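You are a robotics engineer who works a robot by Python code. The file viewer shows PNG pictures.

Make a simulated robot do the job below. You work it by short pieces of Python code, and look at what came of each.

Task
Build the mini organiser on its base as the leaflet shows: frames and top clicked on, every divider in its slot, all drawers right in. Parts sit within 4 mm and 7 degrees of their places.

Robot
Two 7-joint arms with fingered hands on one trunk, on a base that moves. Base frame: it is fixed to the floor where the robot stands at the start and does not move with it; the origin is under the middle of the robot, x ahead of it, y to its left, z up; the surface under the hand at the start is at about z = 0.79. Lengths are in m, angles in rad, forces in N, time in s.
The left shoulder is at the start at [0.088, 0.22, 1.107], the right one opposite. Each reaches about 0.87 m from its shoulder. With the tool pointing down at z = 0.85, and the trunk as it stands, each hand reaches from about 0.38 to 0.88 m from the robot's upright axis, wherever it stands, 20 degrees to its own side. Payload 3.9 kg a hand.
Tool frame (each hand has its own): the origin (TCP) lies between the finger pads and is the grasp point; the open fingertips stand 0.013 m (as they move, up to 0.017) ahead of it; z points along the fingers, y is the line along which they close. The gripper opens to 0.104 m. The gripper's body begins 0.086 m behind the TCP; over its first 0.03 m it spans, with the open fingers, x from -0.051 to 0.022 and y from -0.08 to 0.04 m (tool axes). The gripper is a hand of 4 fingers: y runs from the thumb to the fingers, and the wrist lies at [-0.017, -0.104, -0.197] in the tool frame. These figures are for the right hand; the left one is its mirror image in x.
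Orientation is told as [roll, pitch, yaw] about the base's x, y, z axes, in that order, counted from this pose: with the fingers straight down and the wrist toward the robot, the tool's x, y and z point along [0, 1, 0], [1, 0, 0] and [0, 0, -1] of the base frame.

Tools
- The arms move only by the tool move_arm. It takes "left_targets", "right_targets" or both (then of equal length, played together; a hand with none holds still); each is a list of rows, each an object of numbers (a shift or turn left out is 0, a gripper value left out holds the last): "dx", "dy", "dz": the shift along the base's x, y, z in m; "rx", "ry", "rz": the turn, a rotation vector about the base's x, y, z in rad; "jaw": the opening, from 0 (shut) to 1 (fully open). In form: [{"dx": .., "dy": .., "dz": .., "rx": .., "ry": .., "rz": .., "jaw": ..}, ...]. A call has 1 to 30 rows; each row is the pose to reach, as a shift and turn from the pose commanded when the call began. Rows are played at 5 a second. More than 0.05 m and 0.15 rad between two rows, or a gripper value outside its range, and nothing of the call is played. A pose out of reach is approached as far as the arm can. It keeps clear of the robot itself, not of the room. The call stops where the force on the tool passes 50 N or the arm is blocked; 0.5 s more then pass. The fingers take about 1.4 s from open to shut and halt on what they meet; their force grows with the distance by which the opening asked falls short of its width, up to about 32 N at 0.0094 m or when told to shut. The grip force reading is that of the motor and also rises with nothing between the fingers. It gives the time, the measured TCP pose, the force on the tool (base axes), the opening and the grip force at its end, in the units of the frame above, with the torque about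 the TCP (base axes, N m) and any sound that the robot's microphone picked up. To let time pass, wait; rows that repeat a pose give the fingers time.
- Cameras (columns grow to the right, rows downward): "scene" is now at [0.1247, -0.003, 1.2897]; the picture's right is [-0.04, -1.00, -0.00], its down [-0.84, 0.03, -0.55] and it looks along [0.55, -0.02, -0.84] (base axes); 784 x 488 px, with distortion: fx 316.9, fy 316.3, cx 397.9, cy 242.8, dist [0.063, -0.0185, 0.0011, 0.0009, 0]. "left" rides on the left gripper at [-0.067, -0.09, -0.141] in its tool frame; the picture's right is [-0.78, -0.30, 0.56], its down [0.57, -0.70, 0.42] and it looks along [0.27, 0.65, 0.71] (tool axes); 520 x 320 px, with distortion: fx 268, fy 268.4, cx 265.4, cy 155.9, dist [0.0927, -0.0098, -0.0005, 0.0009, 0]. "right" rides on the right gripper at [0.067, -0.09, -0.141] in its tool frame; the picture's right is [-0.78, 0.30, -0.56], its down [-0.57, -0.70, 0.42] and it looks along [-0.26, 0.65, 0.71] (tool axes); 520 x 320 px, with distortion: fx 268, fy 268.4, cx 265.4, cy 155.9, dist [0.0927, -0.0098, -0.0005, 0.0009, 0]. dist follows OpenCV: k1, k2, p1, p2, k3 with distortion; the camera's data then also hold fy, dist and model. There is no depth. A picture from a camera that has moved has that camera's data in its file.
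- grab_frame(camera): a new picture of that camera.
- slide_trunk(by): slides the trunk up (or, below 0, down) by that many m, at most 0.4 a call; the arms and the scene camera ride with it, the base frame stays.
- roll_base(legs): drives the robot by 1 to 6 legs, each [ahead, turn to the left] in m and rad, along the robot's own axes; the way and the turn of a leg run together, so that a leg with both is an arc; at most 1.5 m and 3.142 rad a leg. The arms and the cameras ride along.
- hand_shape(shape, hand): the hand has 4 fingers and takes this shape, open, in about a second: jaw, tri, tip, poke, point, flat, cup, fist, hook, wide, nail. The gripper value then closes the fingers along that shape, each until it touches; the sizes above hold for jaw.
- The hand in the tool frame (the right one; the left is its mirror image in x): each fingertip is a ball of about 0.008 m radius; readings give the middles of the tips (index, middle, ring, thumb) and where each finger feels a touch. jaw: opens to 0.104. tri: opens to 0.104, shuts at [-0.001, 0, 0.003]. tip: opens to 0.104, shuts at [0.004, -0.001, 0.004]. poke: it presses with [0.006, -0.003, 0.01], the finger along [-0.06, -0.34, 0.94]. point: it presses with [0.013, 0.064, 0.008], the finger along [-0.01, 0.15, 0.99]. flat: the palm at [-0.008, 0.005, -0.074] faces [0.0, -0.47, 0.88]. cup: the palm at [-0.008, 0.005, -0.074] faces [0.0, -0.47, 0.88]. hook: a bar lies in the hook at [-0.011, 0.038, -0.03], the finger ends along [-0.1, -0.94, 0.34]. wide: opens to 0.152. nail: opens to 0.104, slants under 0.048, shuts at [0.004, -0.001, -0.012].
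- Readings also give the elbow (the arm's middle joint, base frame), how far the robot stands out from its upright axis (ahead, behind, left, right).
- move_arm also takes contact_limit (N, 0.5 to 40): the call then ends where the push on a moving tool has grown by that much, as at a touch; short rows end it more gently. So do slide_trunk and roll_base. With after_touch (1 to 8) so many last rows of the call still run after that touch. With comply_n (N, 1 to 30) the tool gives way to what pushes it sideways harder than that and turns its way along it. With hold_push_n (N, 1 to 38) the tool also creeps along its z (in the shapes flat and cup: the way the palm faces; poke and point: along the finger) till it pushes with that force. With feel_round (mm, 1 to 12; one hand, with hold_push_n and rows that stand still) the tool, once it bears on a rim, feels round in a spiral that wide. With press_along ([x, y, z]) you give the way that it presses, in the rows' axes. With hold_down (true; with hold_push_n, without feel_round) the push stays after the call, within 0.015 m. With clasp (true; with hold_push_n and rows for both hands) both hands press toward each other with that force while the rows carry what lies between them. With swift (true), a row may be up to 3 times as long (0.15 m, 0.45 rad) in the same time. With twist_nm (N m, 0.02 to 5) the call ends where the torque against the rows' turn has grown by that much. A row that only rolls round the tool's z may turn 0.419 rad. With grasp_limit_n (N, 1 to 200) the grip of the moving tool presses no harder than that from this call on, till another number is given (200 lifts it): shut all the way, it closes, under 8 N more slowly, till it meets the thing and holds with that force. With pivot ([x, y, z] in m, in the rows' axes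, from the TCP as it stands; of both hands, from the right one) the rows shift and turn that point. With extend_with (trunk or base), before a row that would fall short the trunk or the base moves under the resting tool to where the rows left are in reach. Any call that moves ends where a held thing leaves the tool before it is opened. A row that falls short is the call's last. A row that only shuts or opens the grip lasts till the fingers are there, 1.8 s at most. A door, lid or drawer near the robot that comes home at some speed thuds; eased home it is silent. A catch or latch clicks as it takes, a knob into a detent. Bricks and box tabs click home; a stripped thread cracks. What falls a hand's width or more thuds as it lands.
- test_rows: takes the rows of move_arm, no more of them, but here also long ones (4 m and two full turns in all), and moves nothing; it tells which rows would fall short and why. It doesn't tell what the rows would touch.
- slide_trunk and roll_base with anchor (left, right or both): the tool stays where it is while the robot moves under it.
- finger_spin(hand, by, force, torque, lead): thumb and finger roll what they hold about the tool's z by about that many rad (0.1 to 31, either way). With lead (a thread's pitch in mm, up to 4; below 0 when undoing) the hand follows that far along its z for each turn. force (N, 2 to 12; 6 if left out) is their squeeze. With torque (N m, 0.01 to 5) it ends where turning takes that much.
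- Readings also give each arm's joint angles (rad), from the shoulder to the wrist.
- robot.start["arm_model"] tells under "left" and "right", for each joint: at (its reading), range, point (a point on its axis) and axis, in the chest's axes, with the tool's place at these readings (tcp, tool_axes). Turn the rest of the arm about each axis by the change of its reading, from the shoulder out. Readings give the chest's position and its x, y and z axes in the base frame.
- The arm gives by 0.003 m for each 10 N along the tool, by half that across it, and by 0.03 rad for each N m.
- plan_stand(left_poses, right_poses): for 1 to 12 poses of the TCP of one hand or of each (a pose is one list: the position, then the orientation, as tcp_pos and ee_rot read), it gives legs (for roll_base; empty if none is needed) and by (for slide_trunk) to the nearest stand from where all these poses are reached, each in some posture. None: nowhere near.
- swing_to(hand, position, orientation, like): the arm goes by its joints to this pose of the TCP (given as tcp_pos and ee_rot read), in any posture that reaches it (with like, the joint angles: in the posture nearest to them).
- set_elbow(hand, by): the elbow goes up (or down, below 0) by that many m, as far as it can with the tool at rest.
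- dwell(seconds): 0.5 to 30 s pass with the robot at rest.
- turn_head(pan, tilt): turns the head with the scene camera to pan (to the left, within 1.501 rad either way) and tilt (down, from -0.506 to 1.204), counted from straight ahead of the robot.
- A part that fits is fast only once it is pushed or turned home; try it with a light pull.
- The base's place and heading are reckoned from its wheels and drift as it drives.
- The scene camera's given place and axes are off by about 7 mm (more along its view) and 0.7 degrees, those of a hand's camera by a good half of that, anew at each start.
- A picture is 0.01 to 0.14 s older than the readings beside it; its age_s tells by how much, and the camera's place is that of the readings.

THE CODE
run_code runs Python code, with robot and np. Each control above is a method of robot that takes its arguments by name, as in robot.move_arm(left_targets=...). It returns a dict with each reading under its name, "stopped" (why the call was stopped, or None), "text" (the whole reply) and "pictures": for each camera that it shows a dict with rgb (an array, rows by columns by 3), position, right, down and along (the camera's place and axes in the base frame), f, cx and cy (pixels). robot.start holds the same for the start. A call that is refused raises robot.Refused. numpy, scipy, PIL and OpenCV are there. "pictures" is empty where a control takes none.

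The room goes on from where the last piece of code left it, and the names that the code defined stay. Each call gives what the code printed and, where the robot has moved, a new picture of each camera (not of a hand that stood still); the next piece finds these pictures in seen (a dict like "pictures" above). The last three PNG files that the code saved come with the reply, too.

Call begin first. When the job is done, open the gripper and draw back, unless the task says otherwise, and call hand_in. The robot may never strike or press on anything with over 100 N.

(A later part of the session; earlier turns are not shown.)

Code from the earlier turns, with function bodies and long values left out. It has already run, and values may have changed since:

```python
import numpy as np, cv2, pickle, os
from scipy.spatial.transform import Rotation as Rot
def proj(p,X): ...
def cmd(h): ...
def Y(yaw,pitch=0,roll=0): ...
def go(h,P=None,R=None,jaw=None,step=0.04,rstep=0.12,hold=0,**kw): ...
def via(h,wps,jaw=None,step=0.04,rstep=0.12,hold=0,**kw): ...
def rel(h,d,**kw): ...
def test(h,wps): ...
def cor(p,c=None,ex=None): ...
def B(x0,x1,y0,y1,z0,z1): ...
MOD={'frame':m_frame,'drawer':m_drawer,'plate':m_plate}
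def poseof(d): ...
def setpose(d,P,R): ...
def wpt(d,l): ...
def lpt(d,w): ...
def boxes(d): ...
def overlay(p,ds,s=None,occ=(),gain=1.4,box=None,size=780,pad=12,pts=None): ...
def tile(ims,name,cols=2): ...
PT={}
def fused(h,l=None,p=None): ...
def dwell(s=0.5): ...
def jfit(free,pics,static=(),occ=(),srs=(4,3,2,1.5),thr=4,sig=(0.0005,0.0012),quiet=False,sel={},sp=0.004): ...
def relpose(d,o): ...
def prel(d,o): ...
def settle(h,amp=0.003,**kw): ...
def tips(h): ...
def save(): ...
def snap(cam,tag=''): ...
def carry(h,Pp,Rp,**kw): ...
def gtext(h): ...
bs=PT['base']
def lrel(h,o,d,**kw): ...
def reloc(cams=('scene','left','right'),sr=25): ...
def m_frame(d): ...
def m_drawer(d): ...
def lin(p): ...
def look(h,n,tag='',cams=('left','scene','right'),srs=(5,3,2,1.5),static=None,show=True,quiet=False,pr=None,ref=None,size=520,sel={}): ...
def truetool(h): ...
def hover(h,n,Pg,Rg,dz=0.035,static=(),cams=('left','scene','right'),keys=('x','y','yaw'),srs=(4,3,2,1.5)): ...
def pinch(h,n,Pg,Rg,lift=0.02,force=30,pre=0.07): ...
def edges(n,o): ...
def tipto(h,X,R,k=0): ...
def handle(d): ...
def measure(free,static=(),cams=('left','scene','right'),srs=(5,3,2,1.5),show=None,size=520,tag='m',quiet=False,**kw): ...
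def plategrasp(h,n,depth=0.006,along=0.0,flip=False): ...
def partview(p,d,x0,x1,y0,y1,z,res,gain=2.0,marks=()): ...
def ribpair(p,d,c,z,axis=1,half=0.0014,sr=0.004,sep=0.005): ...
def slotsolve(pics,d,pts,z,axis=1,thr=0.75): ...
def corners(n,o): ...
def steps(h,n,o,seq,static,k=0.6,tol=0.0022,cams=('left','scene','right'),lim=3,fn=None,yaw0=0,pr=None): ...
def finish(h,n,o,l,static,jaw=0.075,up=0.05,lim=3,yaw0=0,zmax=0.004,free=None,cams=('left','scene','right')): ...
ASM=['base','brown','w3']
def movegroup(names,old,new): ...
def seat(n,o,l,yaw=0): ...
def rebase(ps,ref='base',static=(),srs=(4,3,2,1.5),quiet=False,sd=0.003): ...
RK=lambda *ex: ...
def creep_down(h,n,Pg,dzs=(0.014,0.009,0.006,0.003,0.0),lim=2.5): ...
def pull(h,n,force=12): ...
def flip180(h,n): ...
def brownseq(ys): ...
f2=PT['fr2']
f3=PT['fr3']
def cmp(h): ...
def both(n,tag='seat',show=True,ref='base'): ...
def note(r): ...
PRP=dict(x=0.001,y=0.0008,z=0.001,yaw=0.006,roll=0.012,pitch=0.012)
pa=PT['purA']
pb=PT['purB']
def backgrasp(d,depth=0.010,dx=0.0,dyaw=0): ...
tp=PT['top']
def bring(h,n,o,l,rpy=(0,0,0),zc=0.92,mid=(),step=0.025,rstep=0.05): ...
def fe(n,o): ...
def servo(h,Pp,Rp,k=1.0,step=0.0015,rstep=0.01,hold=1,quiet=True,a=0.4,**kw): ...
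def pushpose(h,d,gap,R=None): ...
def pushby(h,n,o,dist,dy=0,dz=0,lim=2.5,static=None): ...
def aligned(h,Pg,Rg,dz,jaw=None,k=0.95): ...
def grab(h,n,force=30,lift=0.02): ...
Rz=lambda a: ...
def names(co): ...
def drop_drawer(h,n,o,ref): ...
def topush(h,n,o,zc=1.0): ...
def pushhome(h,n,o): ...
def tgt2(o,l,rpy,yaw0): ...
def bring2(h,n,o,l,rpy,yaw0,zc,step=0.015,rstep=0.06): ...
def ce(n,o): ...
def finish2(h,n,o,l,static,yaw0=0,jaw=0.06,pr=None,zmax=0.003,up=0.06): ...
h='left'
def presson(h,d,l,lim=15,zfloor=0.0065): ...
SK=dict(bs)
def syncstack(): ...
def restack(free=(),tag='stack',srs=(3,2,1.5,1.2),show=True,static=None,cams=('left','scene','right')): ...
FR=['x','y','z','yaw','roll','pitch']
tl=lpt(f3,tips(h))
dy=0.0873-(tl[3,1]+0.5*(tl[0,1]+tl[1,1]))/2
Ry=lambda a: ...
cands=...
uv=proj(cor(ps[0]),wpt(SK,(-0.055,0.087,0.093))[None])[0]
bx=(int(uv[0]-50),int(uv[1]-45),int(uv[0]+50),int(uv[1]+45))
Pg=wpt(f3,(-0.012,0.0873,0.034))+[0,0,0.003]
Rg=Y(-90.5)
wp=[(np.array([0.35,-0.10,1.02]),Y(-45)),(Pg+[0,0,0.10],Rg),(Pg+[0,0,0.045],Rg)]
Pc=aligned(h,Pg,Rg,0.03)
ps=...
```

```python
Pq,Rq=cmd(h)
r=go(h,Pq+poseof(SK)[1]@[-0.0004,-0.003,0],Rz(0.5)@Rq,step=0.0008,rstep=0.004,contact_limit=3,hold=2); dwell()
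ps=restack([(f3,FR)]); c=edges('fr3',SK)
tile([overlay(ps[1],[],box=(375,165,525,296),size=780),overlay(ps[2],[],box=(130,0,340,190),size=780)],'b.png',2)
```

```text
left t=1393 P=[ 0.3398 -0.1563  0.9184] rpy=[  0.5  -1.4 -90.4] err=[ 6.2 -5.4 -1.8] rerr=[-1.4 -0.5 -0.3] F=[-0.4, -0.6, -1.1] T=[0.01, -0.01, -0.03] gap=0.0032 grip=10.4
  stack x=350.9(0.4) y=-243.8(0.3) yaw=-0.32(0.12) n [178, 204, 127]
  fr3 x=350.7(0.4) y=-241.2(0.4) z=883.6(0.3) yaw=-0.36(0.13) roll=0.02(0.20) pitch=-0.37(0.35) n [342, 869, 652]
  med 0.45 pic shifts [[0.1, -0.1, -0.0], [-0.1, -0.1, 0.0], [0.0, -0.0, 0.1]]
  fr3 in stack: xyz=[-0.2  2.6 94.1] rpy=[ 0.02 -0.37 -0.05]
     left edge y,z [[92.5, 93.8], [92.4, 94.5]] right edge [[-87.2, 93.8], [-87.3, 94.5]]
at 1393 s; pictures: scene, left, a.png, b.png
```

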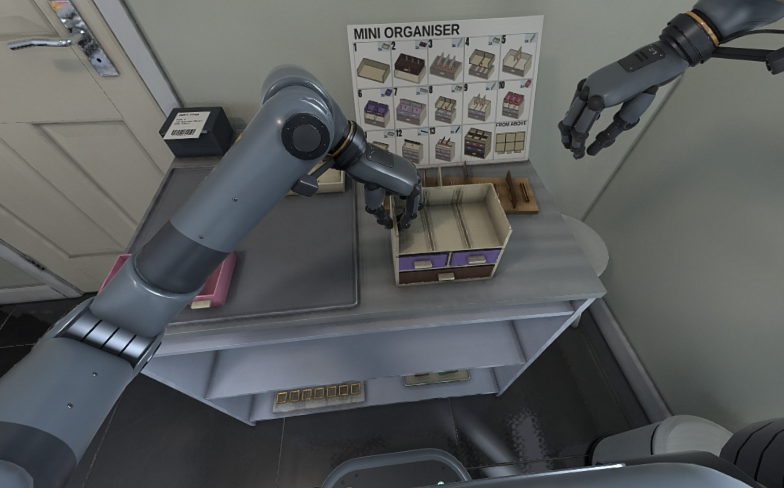

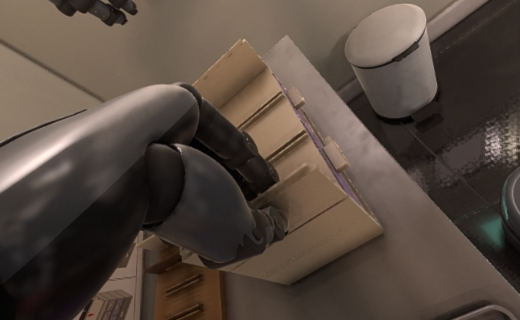

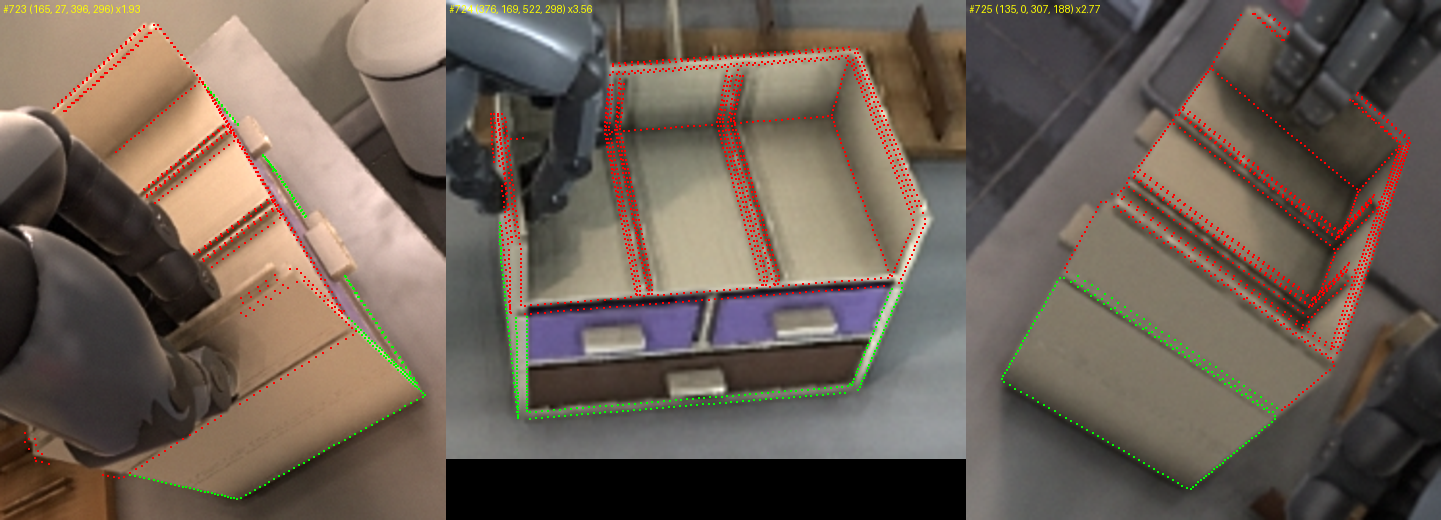

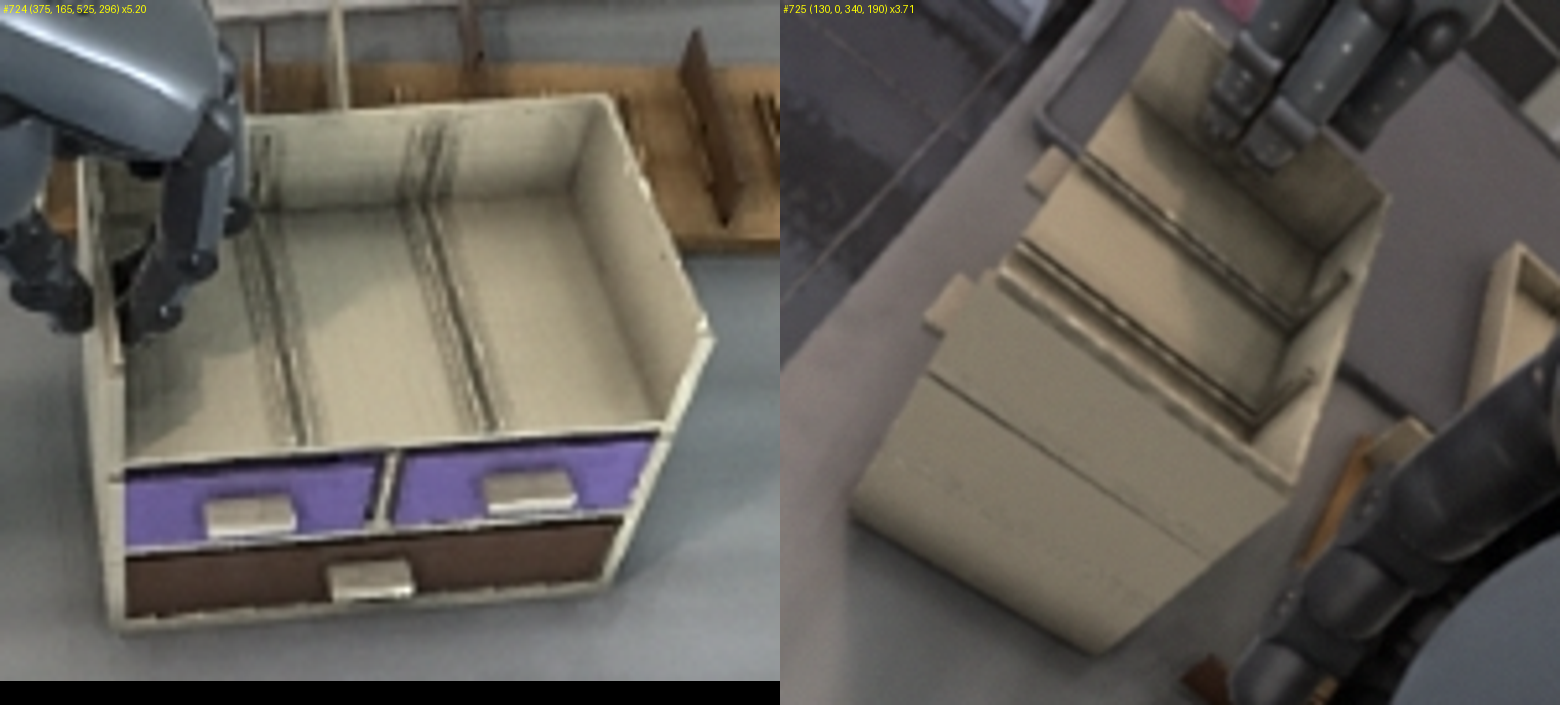

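```python
r=rel(h,(0,0,-0.001),step=0.0005,contact_limit=3,hold=1,quiet=True)
rel(h,(0,0,0),jaw=0.15,hold=3,quiet=True); rel(h,(0,0,0.025),step=0.004,contact_limit=3,quiet=True); rel(h,(0,0,0.065),step=0.015,hold=1,quiet=True); dwell()
seat('fr3',SK,(0,0,0.093))
ps=restack([(f3,FR)],srs=(2,1.5,1.2)); c=edges('fr3',SK)
l_=relpose(f3,SK)[0]
if abs(l_[1])<0.0012 and abs(l_[0])<0.0015:
    Pq=cmd(h)[0]; go(h,np.array([0.335,-0.24,Pq[2]]),Y(0),jaw=0,step=0.01,rstep=0.07,grasp_limit_n=12,hold=2,quiet=True); rel(h,(0,0,-0.04),step=0.01,quiet=True); dwell()
    r=presson(h,f3,(-0.010,-0.002))
    ps=[snap(c_,'press') for c_ in ('left','scene','right')]
    tile([overlay(ps[0],[],box=(380,150,500,270),size=600),overlay(ps[2],[],box=(130,0,340,190),size=700)],'b.png',2)
```

```text
stack x=350.8(0.4) y=-244.1(0.3) yaw=-0.18(0.14) n [173, 239, 80]
  fr3 x=350.9(0.3) y=-244.2(0.3) z=880.9(0.3) yaw=-0.32(0.12) roll=-0.10(0.16) pitch=-0.20(0.32) n [525, 998, 719]
  med 0.34 pic shifts [[0.0, 0.0, -0.1], [-0.1, 0.1, 0.1], [0.0, 0.1, 0.1]]
  fr3 in stack: xyz=[ 0.1 -0.1 91.4] rpy=[-0.1  -0.2  -0.14]
     left edge y,z [[89.8, 91.1], [89.6, 91.4]] right edge [[-89.9, 91.4], [-90.1, 91.8]]
  >>> heard: snap
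  STOP stopped in row 12 (left hand): the force on the tool changed by as much as was asked; the comma
left t=1413 P=[ 0.342  -0.2477  0.9018] rpy=[ 0.2 -1.3 -0.5] err=[ 6.7 -5.8 -0.2] rerr=[ 0.2 -1.3 -0.1] F=[0.4, 0.3, 2.0] T=[-0.08, -0.03, 0.02] gap=0.0001 grip=12.3
[[ -6.4 -10.6  16.8]
 [ -7.9   7.5  18.1]
 [-14.7  25.4  85. ]
 [-15.2  -3.   20.2]]
at 1413 s; pictures: scene, left, a.png, b.png
```

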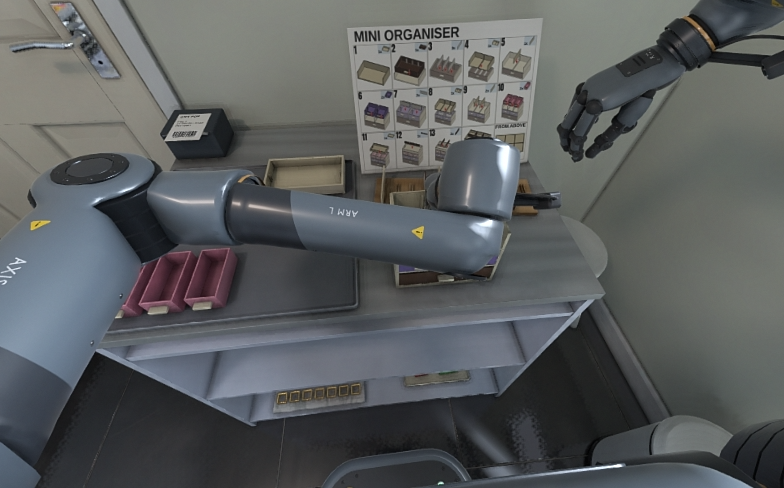

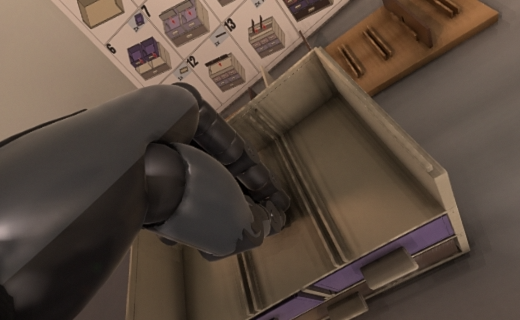

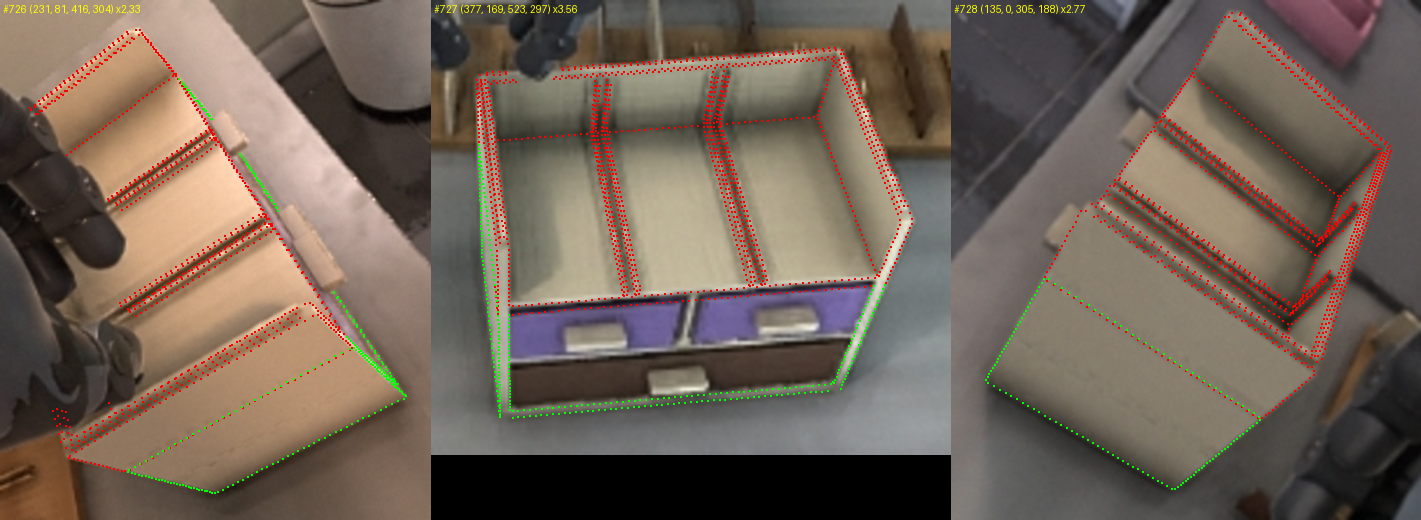

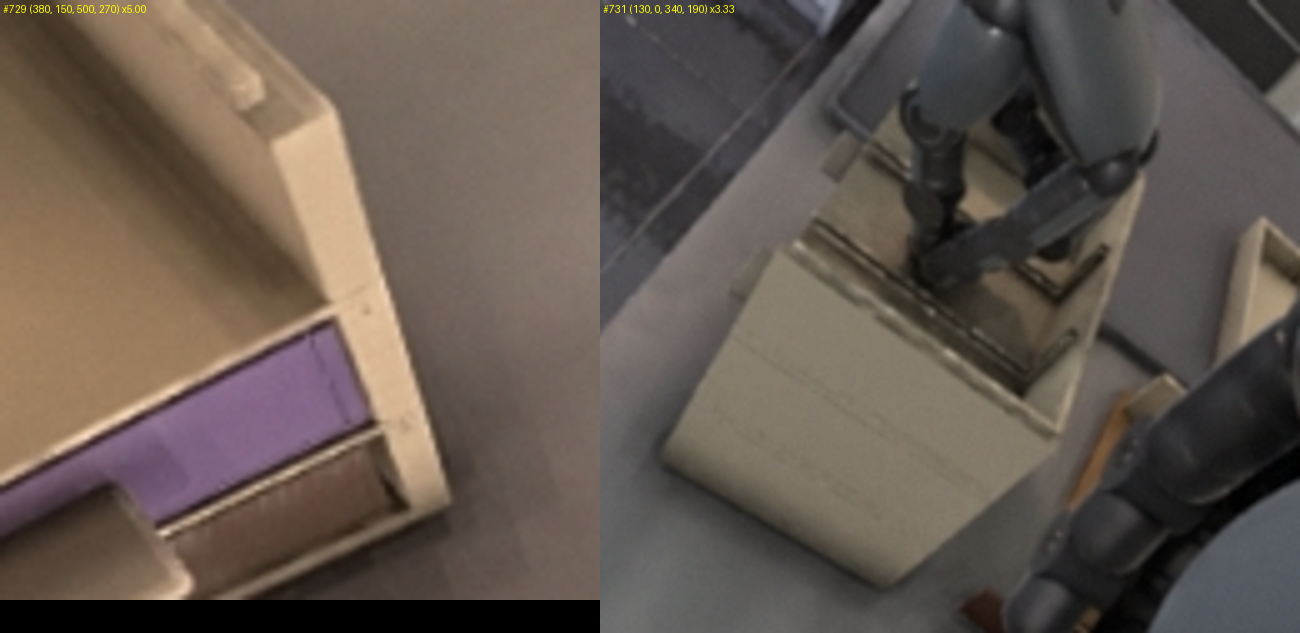

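```python
rel(h,(0,0,0.012),step=0.003,quiet=True); rel(h,(0,0,0.10),step=0.015,quiet=True)
via(h,[(np.array([0.36,-0.15,1.05]),Y(-30)),(np.array([0.385,-0.05,1.04]),Y(-75)),(np.array([0.385,-0.05,1.015]),Y(-75))],step=0.02,rstep=0.07,hold=1,quiet=True); dwell()
_mf0=globals().get('_mf0',MOD['frame']); print(type(_mf0(f3)),np.array(_mf0(f3)).shape)
def m_frame2(d):
    D,Wd,Ht,t,fl=d['D']/2,d['W']/2,d['H'],d['t'],d['f']; z0=0.004 if d['name'].startswith('fr') else 0.0; tg=d['tg']; tw=0.0022
    o=[B(-D,D-t,-Wd+t,Wd-t,z0,fl),B(-D,D,Wd-t,Wd,0,Ht),B(-D,D,-Wd,-Wd+t,0,Ht),B(D-t,D,-Wd+t,Wd-t,0,Ht),
       B(-D+0.0035,D-t+tw,Wd-t,Wd-t+tw,Ht,Ht+tg),B(-D+0.0035,D-t+tw,-Wd+t-tw,-Wd+t,Ht,Ht+tg),B(D-t,D-t+tw,-Wd+t,Wd-t,Ht,Ht+tg)]
    for s in d.get('slots',()):
        for sg in (-1,1):
            y0,y1=sorted([s*d['sp']+sg*d['gap']/2,s*d['sp']+sg*(d['gap']/2+d['rw'])])
            o+=[B(-D,D-t,y0,y1,fl,fl+d['fh']),B(D-t-d['rd'],D-t,y0,y1,fl+d['fh'],d['rh'])]
    return np.array(o) if isinstance(_mf0(f3),np.ndarray) else o
MOD['frame']=m_frame2
for f_ in (f2,f3): f_['fh']=0.005
print((np.array(boxes(f3))*1000).round(1).reshape(-1,6)[:7])
bs['H']=0.0457
def reseat():
    seat('fr2',bs,(0,0,0.0457)); seat('brown',bs,(-0.0019,0,0.0065)); seat('b3',f2,(-0.0023,0,0.0065)); seat('purA',f2,(-0.0019,0.0448,0.0065)); seat('purB',f2,(-0.0019,-0.0448,0.0065))
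    setpose(PT['s1'],*tgt2(pa,(0,0,0.0025),(0,0,0),90)); setpose(PT['s2'],*tgt2(pb,(0,0,0.0025),(0,0,0),90)); seat('fr3',bs,(0,0,0.0914))
reseat(); ASM.append('fr3'); save()
ps=[snap(c_,'fr3 on') for c_ in ('left','scene','right')]
jfit([(f3,['x','y','z','yaw','sp','H']),],ps,static=[bs,PT['b1'],PT['b2'],tp],occ=PT.values(),srs=(2,1.5,1.2)); prel(f3,bs)
tile([overlay(p,[f3,f2,bs],occ=PT.values(),size=520) for p in ps],'a.png',3)
```

```text
<class 'list'> (15, 2, 3)
[[-55.  -84.8   4.   50.   84.8   6.5]
 [-55.   84.8   0.   55.   89.8  45.7]
 [-55.  -89.8   0.   55.  -84.8  45.7]
 [ 50.  -84.8   0.   55.   84.8  45.7]
 [-51.5  84.8  45.7  52.2  87.   49.7]
 [-51.5 -87.   45.7  52.2 -84.8  49.7]
 [ 50.  -84.8  45.7  52.2  84.8  49.7]]
  fr3 x=350.6(0.3) y=-244.0(0.2) z=881.2(0.3) yaw=-0.28(0.11) sp=58.5(0.4) H=46.2(0.3) n [704, 866, 660]
  med 0.32 pic shifts [[0.0, 0.1, -0.1], [-0.0, 0.2, 0.1], [0.2, 0.2, 0.1]]
  fr3 in base: xyz=[-0.2  0.  91.7] rpy=[ 0.   0.  -0.1]
at 1422 s; pictures: scene, left, a.png
```

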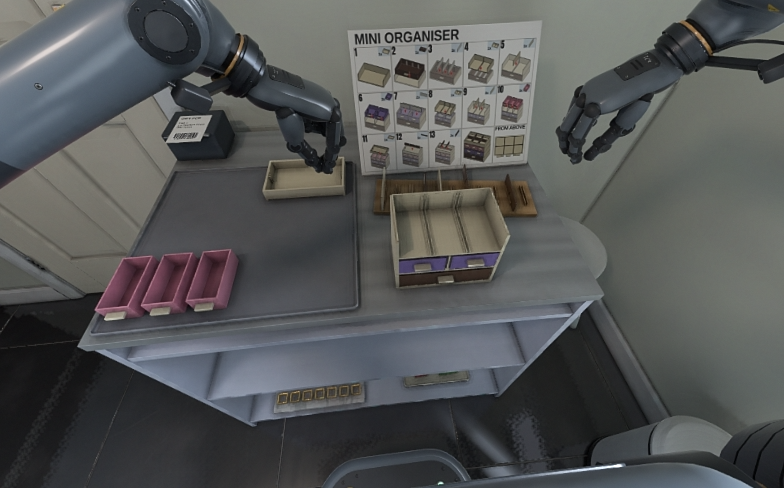

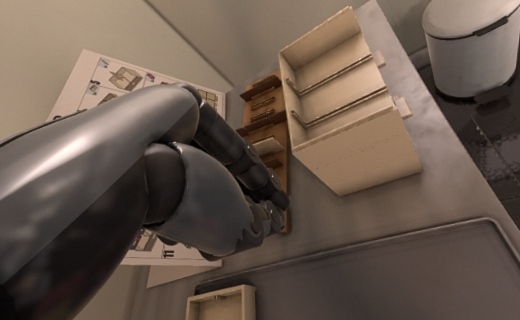

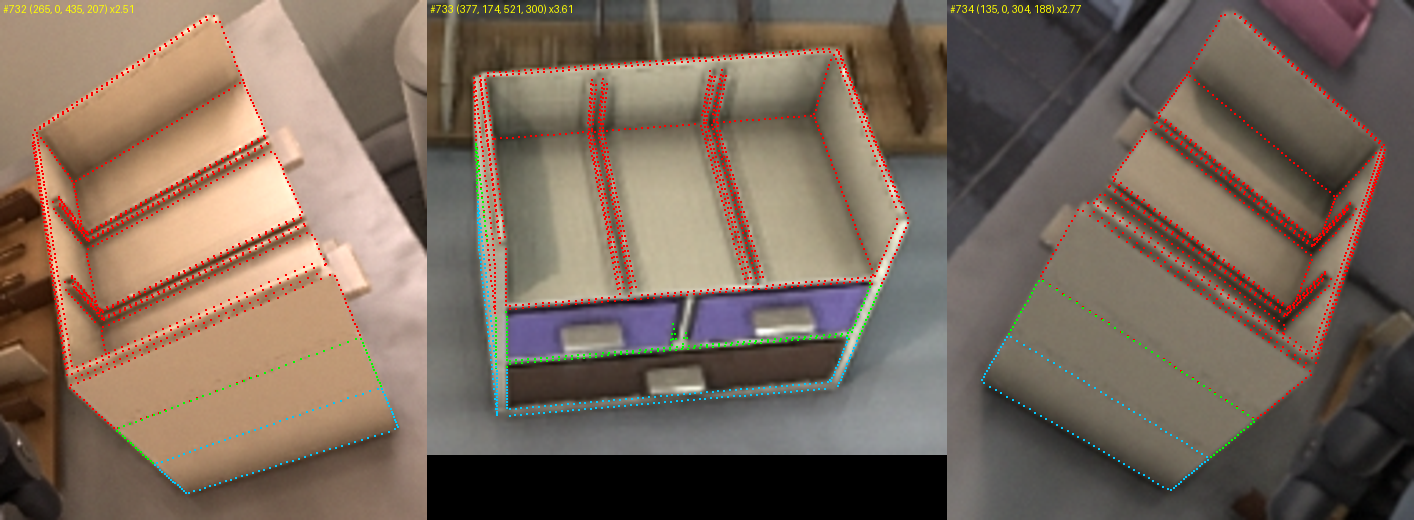

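```python
h='right'
for s_ in (0.0293,-0.0293):
    try: slotsolve(ps,f3,[(x_,s_) for x_ in(-0.045,-0.02,0.005,0.03)],0.0115,thr=0.45)
    except Exception as e_: print('fail',e_)
Pg,Rg=plategrasp(h,'b2',depth=0.007)
wp=[(np.array([0.50,-0.40,1.0]),Rg),(Pg+[0,0,0.15],Rg),(Pg+[0,0,0.07],Rg)]
t=test(h,wp+[(Pg,Rg)]); print(t[:100])
if t.startswith('every'):
    via(h,wp,jaw=0.08,step=0.015,rstep=0.07,quiet=True)
    ps=hover(h,'b2',Pg,Rg,dz=0.03,static=[f3,f2,bs,PT['b1']],keys=dict(x=0.002,y=0.001,yaw=0.005,roll=0.03))
```

```text
[[732.     -0.045   0.029  -0.5     0.458  -0.893]
 [732.     -0.02    0.029  -0.4     0.495  -0.893]
 [732.      0.005   0.029  -0.5     0.458  -0.893]
 [733.      0.005   0.029   0.15    0.546  -0.201]
 [733.      0.03    0.029   0.2     0.494  -0.201]]
offset mm 0.35  dz mm 0.91  yaw mrad 0.4 res [-0.   0.1 -0.  -0.   0. ]
[[732.      0.03   -0.029  -1.45    0.578  -1.122]
 [733.      0.03   -0.029  -0.75    0.533  -0.342]]
offset mm -0.44  dz mm 0.90  yaw mrad -0.0 res [0. 0.]
every row is in reach
right fingertips at the last pose, as now bent (base frame): [[0.522, -0.262, 
ferr [ 0.58  1.82 -1.19  0.1  -0.62  0.59]
  b2 x=529.2(0.4) y=-275.2(0.5) yaw=-7.21(0.23) roll=0.07(0.62) n [51, 37, 68]
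  med 0.35 pic shifts [[-0.1, 0.1, 0.1], [0.0, 0.1, 0.2], [-0.1, 0.1, 0.1]]
tips in part [[-8.6, 13.3, 60.7], [10.5, 14.1, 60.0], [30.1, -4.7, 119.2], [0.2, -10.4, 61.8]]
at 1431 s; pictures: scene, right, a.png
```

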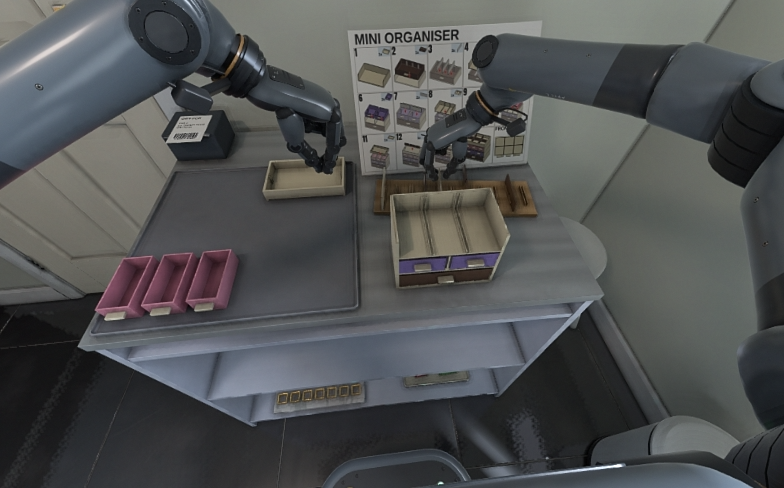

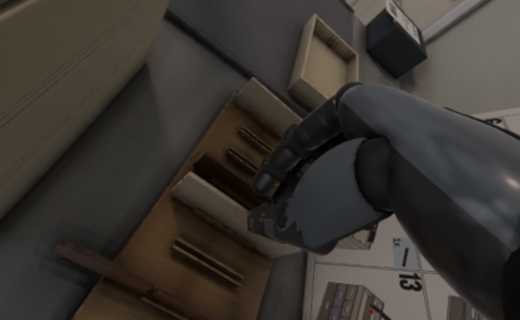

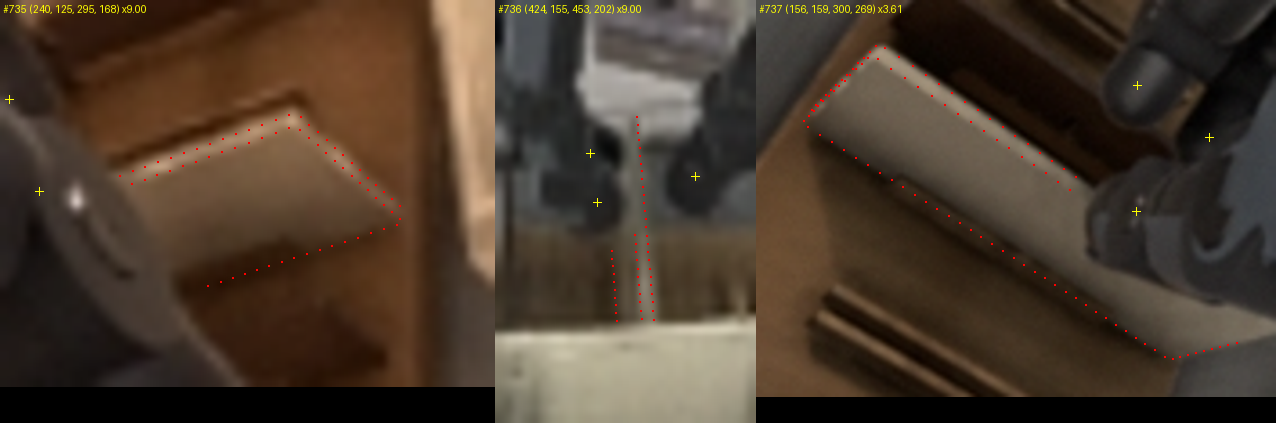

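```python
f3['sp']=0.0592; f3['fh']=0.0058; f3['rh']=0.045
Pg,Rg=plategrasp(h,'b2',depth=0.007)
Pc=aligned(h,Pg,Rg,0.02)
st=[f3,f2,bs]
if creep_down(h,'b2',Pc,dzs=(0.014,0.009,0.006,0.003,0.0)) and pull(h,'b2'):
    ps=look(h,'b2',static=[PT['b1']]+st,ref=f3); cmp(h)
    if bring2(h,'b2',f3,(-0.005,-0.0296,0.066),(0,1.5,0),0,zc=0.965):
        ps=look(h,'b2',static=st,ref=f3); corners('b2',f3); cmp(h)
        tile([partview(p,f3,-0.06,0.06,-0.045,0.045,0.0123,0.0002,gain=1.5,marks=[(x_,y_) for x_ in(-0.055,-0.03,0,0.03,0.046) for y_ in (0.0296,-0.0296)]) for p in ps],'b.png',3)
```

```text
offset [ 1.1  1.9 -0.2]
0.014 idx [-8.9 12.6 45.6] mid [10.2 13.2 44.9] thumb [ -0.3 -11.2  46.6] [-0.7, 0.7, 0.5] []
0.009 idx [-9.3 12.1 40. ] mid [ 9.8 12.7 39.3] thumb [ -0.7 -11.7  41.1] [-0.4, 0.6, -0.4] []
0.006 idx [-10.6  11.5  37.4] mid [ 8.6 12.1 36.7] thumb [ -2.  -12.3  38.4] [0.3, 1.0, -0.5] []
0.003 idx [-10.5  12.   34.5] mid [ 8.6 12.6 33.7] thumb [ -1.9 -11.8  35.5] [-0.9, -0.9, -0.4] []
0.0 idx [-10.2  12.3  31.2] mid [ 8.9 13.  30.4] thumb [ -1.6 -11.5  32.2] [0.6, -0.4, -0.5] []
right_finger_gap: 0.0006 | right_grip_force: 12.8 | right_fingertips: [[0.0063, 0.007, 0.0044], [-0.0108, 0.0066, 0.0026], [-0.0304, -0.0059, -0.0634], [-0.0007, -0.0073, 0.0011]] | right_touch: [[0.0064, 0.0023, 0.0019], [-0.0107, 0.0024, 0.003], -, [0.0003, -0.0017, 0.0029]]
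right t=1442 P=[ 0.5286 -0.2768  0.8837] rpy=[-0.4 -0.2 82.9] err=[ 0.5  0.3 -1.3] rerr=[ 0.2 -0.4  0.1] F=[0.4, 0.7, -0.7] T=[0.02, 0.02, -0.01] gap=0.0008 grip=12.1
right_finger_gap: 0.0008 | right_grip_force: 13.1 | right_fingertips: [[0.0075, 0.0077, 0.0025], [-0.0108, 0.0066, 0.0026], [-0.0303, -0.0048, -0.0635], [-0.0007, -0.0073, 0.0011]] | right_touch: [[0.0076, 0.002, 0.0035], [-0.0102, 0.0015, 0.0028], -, [-0.0014, -0.0015, 0.0033]]
  b2 x=529.8(0.5) y=-277.5(0.5) z=851.2(0.8) yaw=-8.23(0.68) roll=-1.65(0.62) pitch=0.91(1.09) n [43, 65, 50]
  med 0.35 pic shifts [[-0.0, -0.0, -0.1], [-0.0, 0.1, 0.2], [0.2, -0.2, 0.0]]
  b2 in fr3: xyz=[179.4 -32.5 -30. ] rpy=[-1.65  0.91 -7.95]
  true-cmd [ 0.4  0.9 -0.7] [ 0.18 -0.52  0.08]  fused-cmd [ 0.4  0.6 -1. ] [ 0.14 -0.46  0.05]  inhand [-1.2 -1.3 33.1] [ -1.91   1.4  -91.1 ]
right t=1449 P=[ 0.3451 -0.272   0.9795] rpy=[-0.7 -1.9 91. ] err=[ 0.8  1.5 -0.8] rerr=[ 0.1 -0.8  0.2] F=[-0.5, 0.8, -0.6] T=[-0.02, -0.02, 0.01] gap=0.0008 grip=12.0
right_finger_gap: 0.0001 | right_grip_force: 11.6 | right_fingertips: [[0.007, 0.0078, 0.004], [-0.0112, 0.0073, 0.0035], [-0.0301, -0.0041, -0.0658], [-0.0004, -0.0065, 0.0037]] | right_touch: [[0.0078, 0.0013, 0.0028], [-0.0105, 0.0027, 0.0041], -, [0.0004, -0.0011, 0.0029]]
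  b2 x=346.1(0.4) y=-271.8(0.4) z=945.6(0.3) yaw=-1.29(0.51) roll=-0.18(0.85) pitch=1.44(0.57) n [60, 54, 39]
  med 0.36 pic shifts [[-0.4, 0.1, -0.1], [-0.1, 0.1, 0.2], [0.0, 0.0, 0.2]]
  b2 in fr3: xyz=[ -4.4 -27.8  64.4] rpy=[-0.18  1.44 -1.  ]
     bottom corners [[-56.4, -26.9, 65.7], [47.6, -28.7, 63.1]]
  true-cmd [ 0.7  1.7 -0.9] [ 0.01 -0.75  0.07]  fused-cmd [ 0.4  1.8 -1. ] [ 0.01 -0.7   0.1 ]  inhand [-0.7 -1.2 33.8] [ -2.11   2.05 -92.2 ]
at 1452 s; pictures: scene, right, a.png, b.png
```

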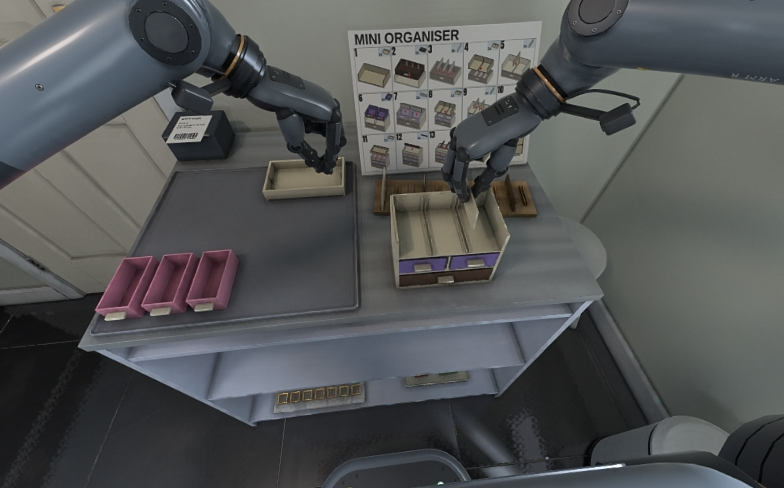

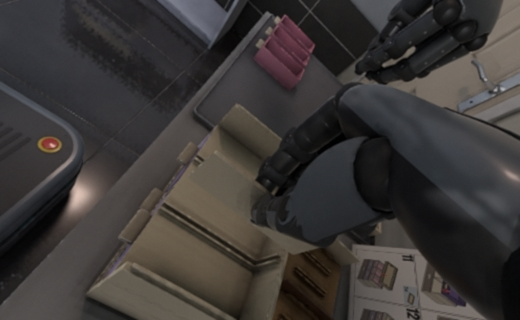

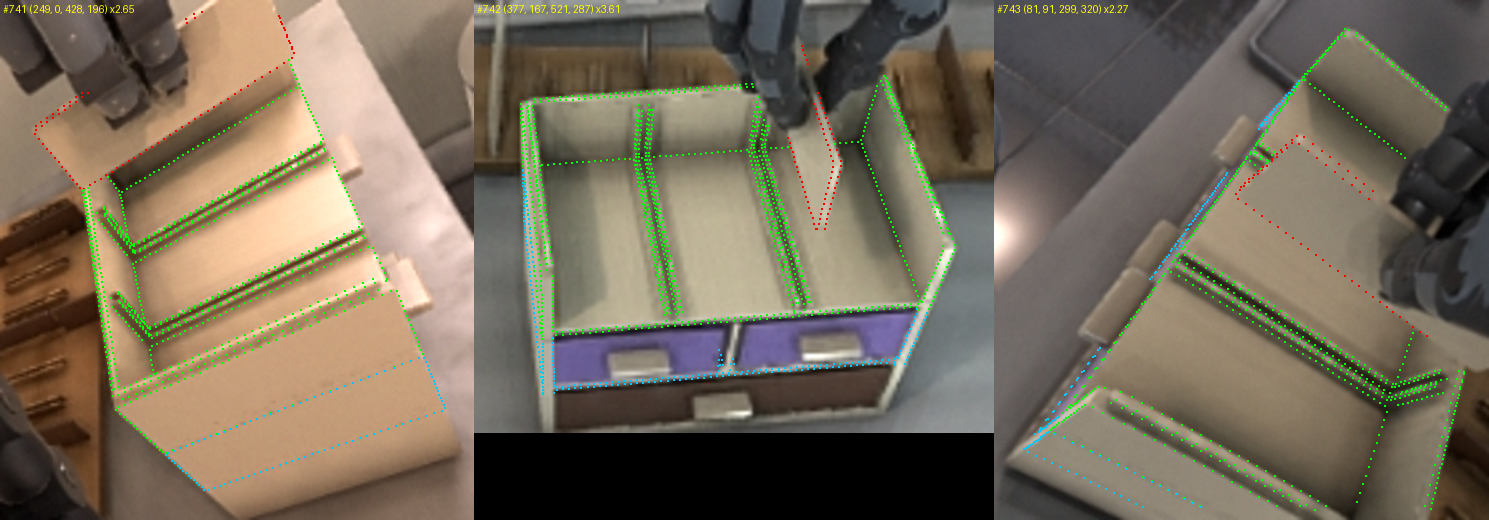

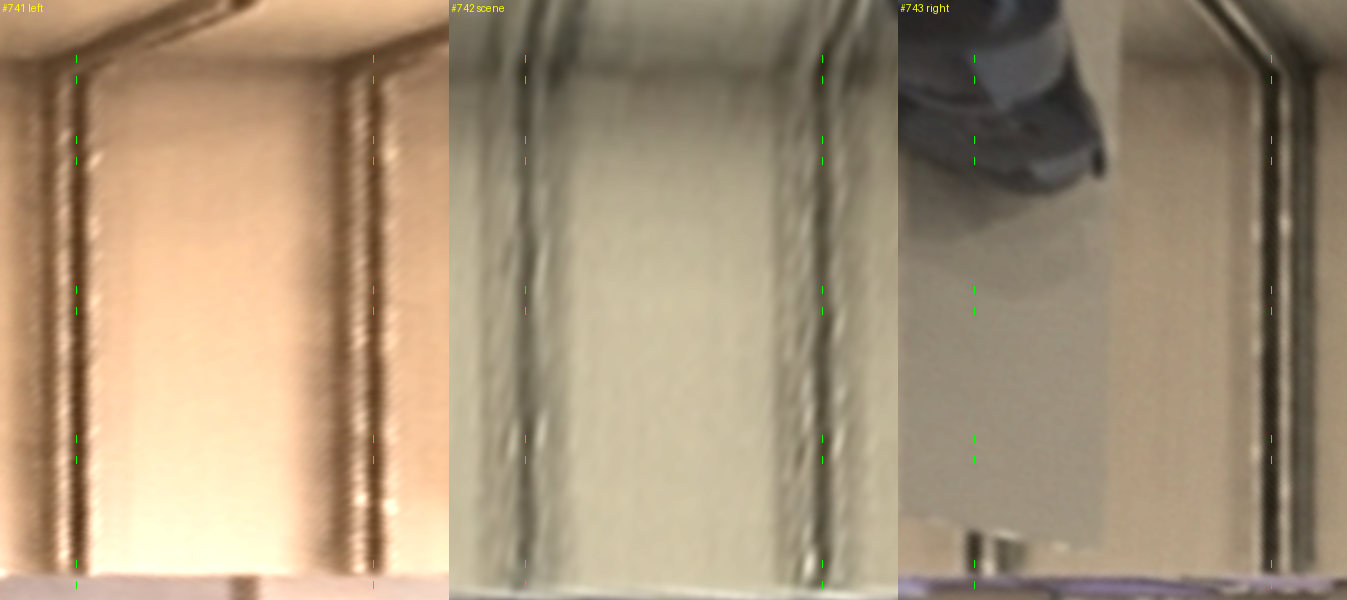

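```python
def railseq(y): return [((-0.004,y,z),(0,1.3,0)) for z in (0.058,0.054,0.0505,0.0475,0.0445,0.0415,0.038)]
def railseq2(y): return [((-0.0038,y,z),(0,p_,0)) for z,p_ in((0.031,1.2),(0.024,1.2),(0.019,1.2),(0.0155,1.2),(0.0128,1.0),(0.0102,0.3))]
ok=steps(h,'b2',f3,railseq(-0.0296),st,pr=PRP); cmp(h)
```

```text
b2 in fr3: xyz=[ -4.5 -29.8  57.8] rpy=[-0.06  1.13 -0.18]
     bottom corners [[-56.5, -29.6, 58.8], [47.5, -30.0, 56.8]]
     slip in hand z [-0.  -0.7] F [0.2, -0.4, -1.1] T [0.0, -0.03, 0.02]
  b2 in fr3: xyz=[ -3.8 -29.2  53.5] rpy=[-0.37  0.73 -0.39]
     bottom corners [[-55.8, -28.9, 54.2], [48.2, -29.6, 52.8]]
     slip in hand z [ 0.4 -0.2] F [0.8, -1.1, -0.4] T [-0.03, 0.0, 0.0]
  b2 in fr3: xyz=[ -4.7 -28.9  50.3] rpy=[-0.24  0.82 -0.17]
     bottom corners [[-56.7, -28.7, 51.0], [47.3, -29.1, 49.5]]
     slip in hand z [-0.1 -0.9] F [-0.2, 0.4, 0.0] T [0.01, 0.02, 0.03]
  b2 in fr3: xyz=[ -3.3 -29.2  48.3] rpy=[0.25 1.18 0.28]
     bottom corners [[-55.3, -29.5, 49.4], [48.7, -29.0, 47.2]]
     slip in hand z [0.3 0.2] F [-0.4, 0.2, -0.3] T [0.0, 0.0, 0.0]
  b2 in fr3: xyz=[ -3.4 -29.3  44.4] rpy=[0.31 1.27 0.3 ]
     bottom corners [[-55.4, -29.6, 45.5], [48.6, -29.0, 43.2]]
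     slip in hand z [-0.2 -0.2] F [0.2, 0.2, 0.0] T [0.01, 0.01, 0.02]
  b2 in fr3: xyz=[ -4.3 -29.3  42. ] rpy=[0.36 0.9  0.3 ]
     bottom corners [[-56.3, -29.6, 42.9], [47.7, -29.1, 41.2]]
     slip in hand z [ 0.3 -0.3] F [0.5, -0.2, -0.2] T [-0.01, -0.01, 0.02]
  b2 in fr3: xyz=[ -4.6 -29.8  38.9] rpy=[-0.15  1.65 -0.22]
     bottom corners [[-56.6, -29.6, 40.4], [47.3, -30.0, 37.4]]
     slip in hand z [-0.4 -0.1] F [0.5, -0.4, -0.5] T [0.06, -0.01, 0.01]
  true-cmd [-0.3  2.2  0.1] [ 0.17 -0.6   0.03]  fused-cmd [-0.8  2.2 -0. ] [ 0.14 -0.54  0.06]  inhand [-1.6 -2.  32.8] [ -2.56   0.77 -92.53]
at 1461 s; pictures: scene, right, a.png
```

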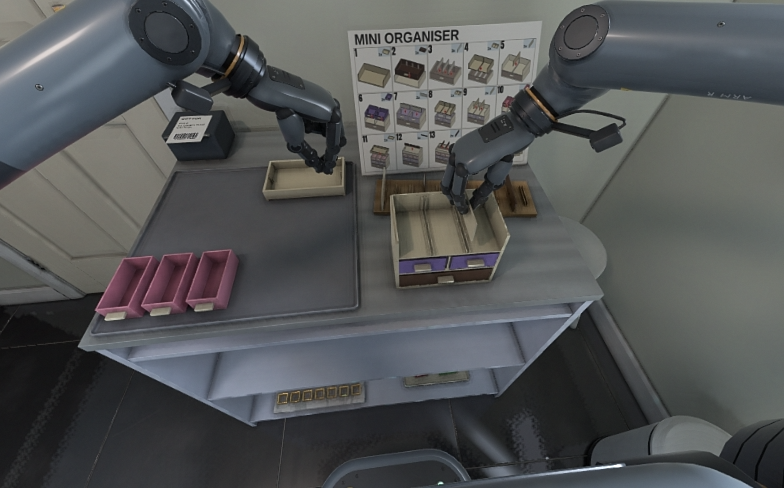

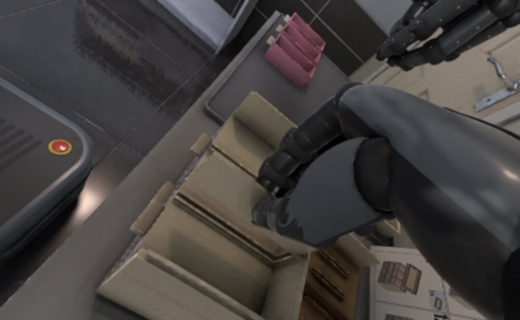

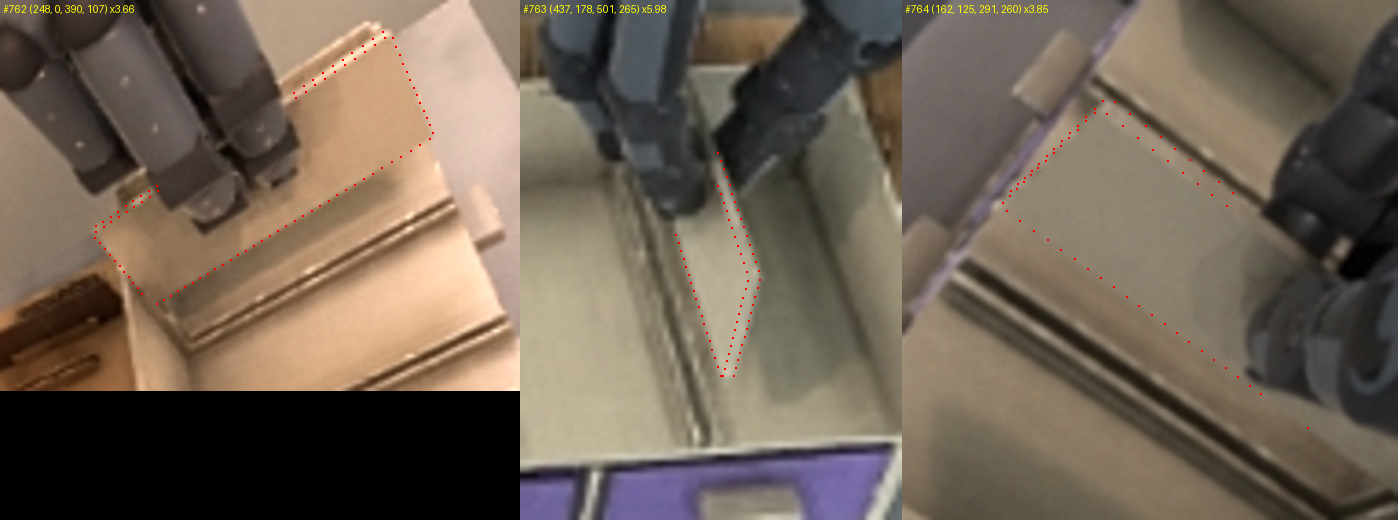

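```python
ok=steps(h,'b2',f3,railseq2(-0.0296),st,pr=PRP)
if ok: print(finish2(h,'b2',f3,(-0.0026,-0.0296,0.007),st,jaw=0.07,pr=PRP))
```

```text
b2 in fr3: xyz=[ -4.1 -30.6  30.4] rpy=[-0.33  1.69 -0.06]
     bottom corners [[-56.1, -30.5, 32.0], [47.8, -30.6, 28.9]]
     slip in hand z [-0.2  0.7] F [0.5, 0.6, -0.1] T [0.0, 0.01, 0.03]
  b2 in fr3: xyz=[ -4.  -29.9  22.8] rpy=[ 0.16  1.4  -0.04]
     bottom corners [[-56.0, -29.9, 24.1], [48.0, -30.0, 21.5]]
     slip in hand z [-0.2  0.2] F [0.3, -0.3, 0.5] T [-0.01, 0.02, -0.01]
  b2 in fr3: xyz=[ -3.5 -29.8  18.3] rpy=[-0.16  1.17  0.04]
     bottom corners [[-55.5, -29.8, 19.3], [48.5, -29.8, 17.2]]
     slip in hand z [0.7 0.3] F [-0.4, 0.0, 0.7] T [0.04, 0.01, -0.01]
  b2 in fr3: xyz=[ -3.8 -28.9  16. ] rpy=[-0.54  1.04 -0.09]
     bottom corners [[-55.8, -28.8, 16.9], [48.2, -29.0, 15.0]]
     slip in hand z [-0.1 -0.3] F [-0.6, -0.7, -0.1] T [0.03, -0.03, -0.02]
  b2 in fr3: xyz=[ -3.  -29.6  12.5] rpy=[0.02 1.1  0.07]
     bottom corners [[-55.0, -29.6, 13.5], [49.0, -29.5, 11.5]]
     slip in hand z [-0.6 -0.3] F [0.2, -0.7, 0.1] T [0.02, 0.0, 0.03]
  b2 in fr3: xyz=[ -3.5 -29.8  10.1] rpy=[-0.31  0.29  0.04]
     bottom corners [[-55.5, -29.8, 10.4], [48.5, -29.7, 9.9]]
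     slip in hand z [0.5 0.3] F [-1.1, -0.5, -0.7] T [-0.01, 0.02, 0.0]
right t=1471 P=[ 0.3448 -0.274   0.9216] rpy=[-1.2 -3.2 92.1] err=[-0.3  1.5  0.5] rerr=[-0.2 -0.5  0.1] F=[1.5, 0.9, 2.7] T=[0.04, -0.01, 0.06] gap=0.0008 grip=11.9
right_finger_gap: 0.0008 | right_grip_force: 11.9 | right_fingertips: [[0.0071, 0.0067, 0.0028], [-0.0108, 0.0068, 0.0024], [-0.0301, -0.0041, -0.0658], [-0.0001, -0.007, 0.0023]] | right_touch: [[0.0084, 0.002, 0.0024], [-0.0112, 0.0006, 0.0032], -, [-0.0001, -0.0015, 0.0026]]
  b2 in fr3: xyz=[ -3.2 -30.7   7.5] rpy=[-0.68  0.39 -0.09]
     bottom corners [[-55.2, -30.6, 7.8], [48.8, -30.8, 7.1]]
right_finger_gap: 0.008 | right_grip_force: 0.0 | right_fingertips: [[0.0076, 0.0114, 0.0043], [-0.0109, 0.0107, 0.0029], [-0.0302, -0.0074, -0.0549], [0.0001, -0.0121, 0.0032]]
  b2 x=347.3(0.4) y=-273.9(0.8) z=889.1(0.3) yaw=-0.10(0.32) roll=-0.34(1.17) pitch=-0.07(0.49) n [61, 55, 69]
  med 0.33 pic shifts [[-0.3, 0.4, -0.1], [-0.1, 0.1, 0.2], [0.4, -0.1, 0.3]]
  b2 in fr3: xyz=[ -3.1 -29.9   7.9] rpy=[-0.34 -0.07  0.18]
     bottom corners [[-55.1, -30.1, 7.9], [48.9, -29.8, 8.0]]
True
at 1477 s; pictures: scene, right, a.png
```

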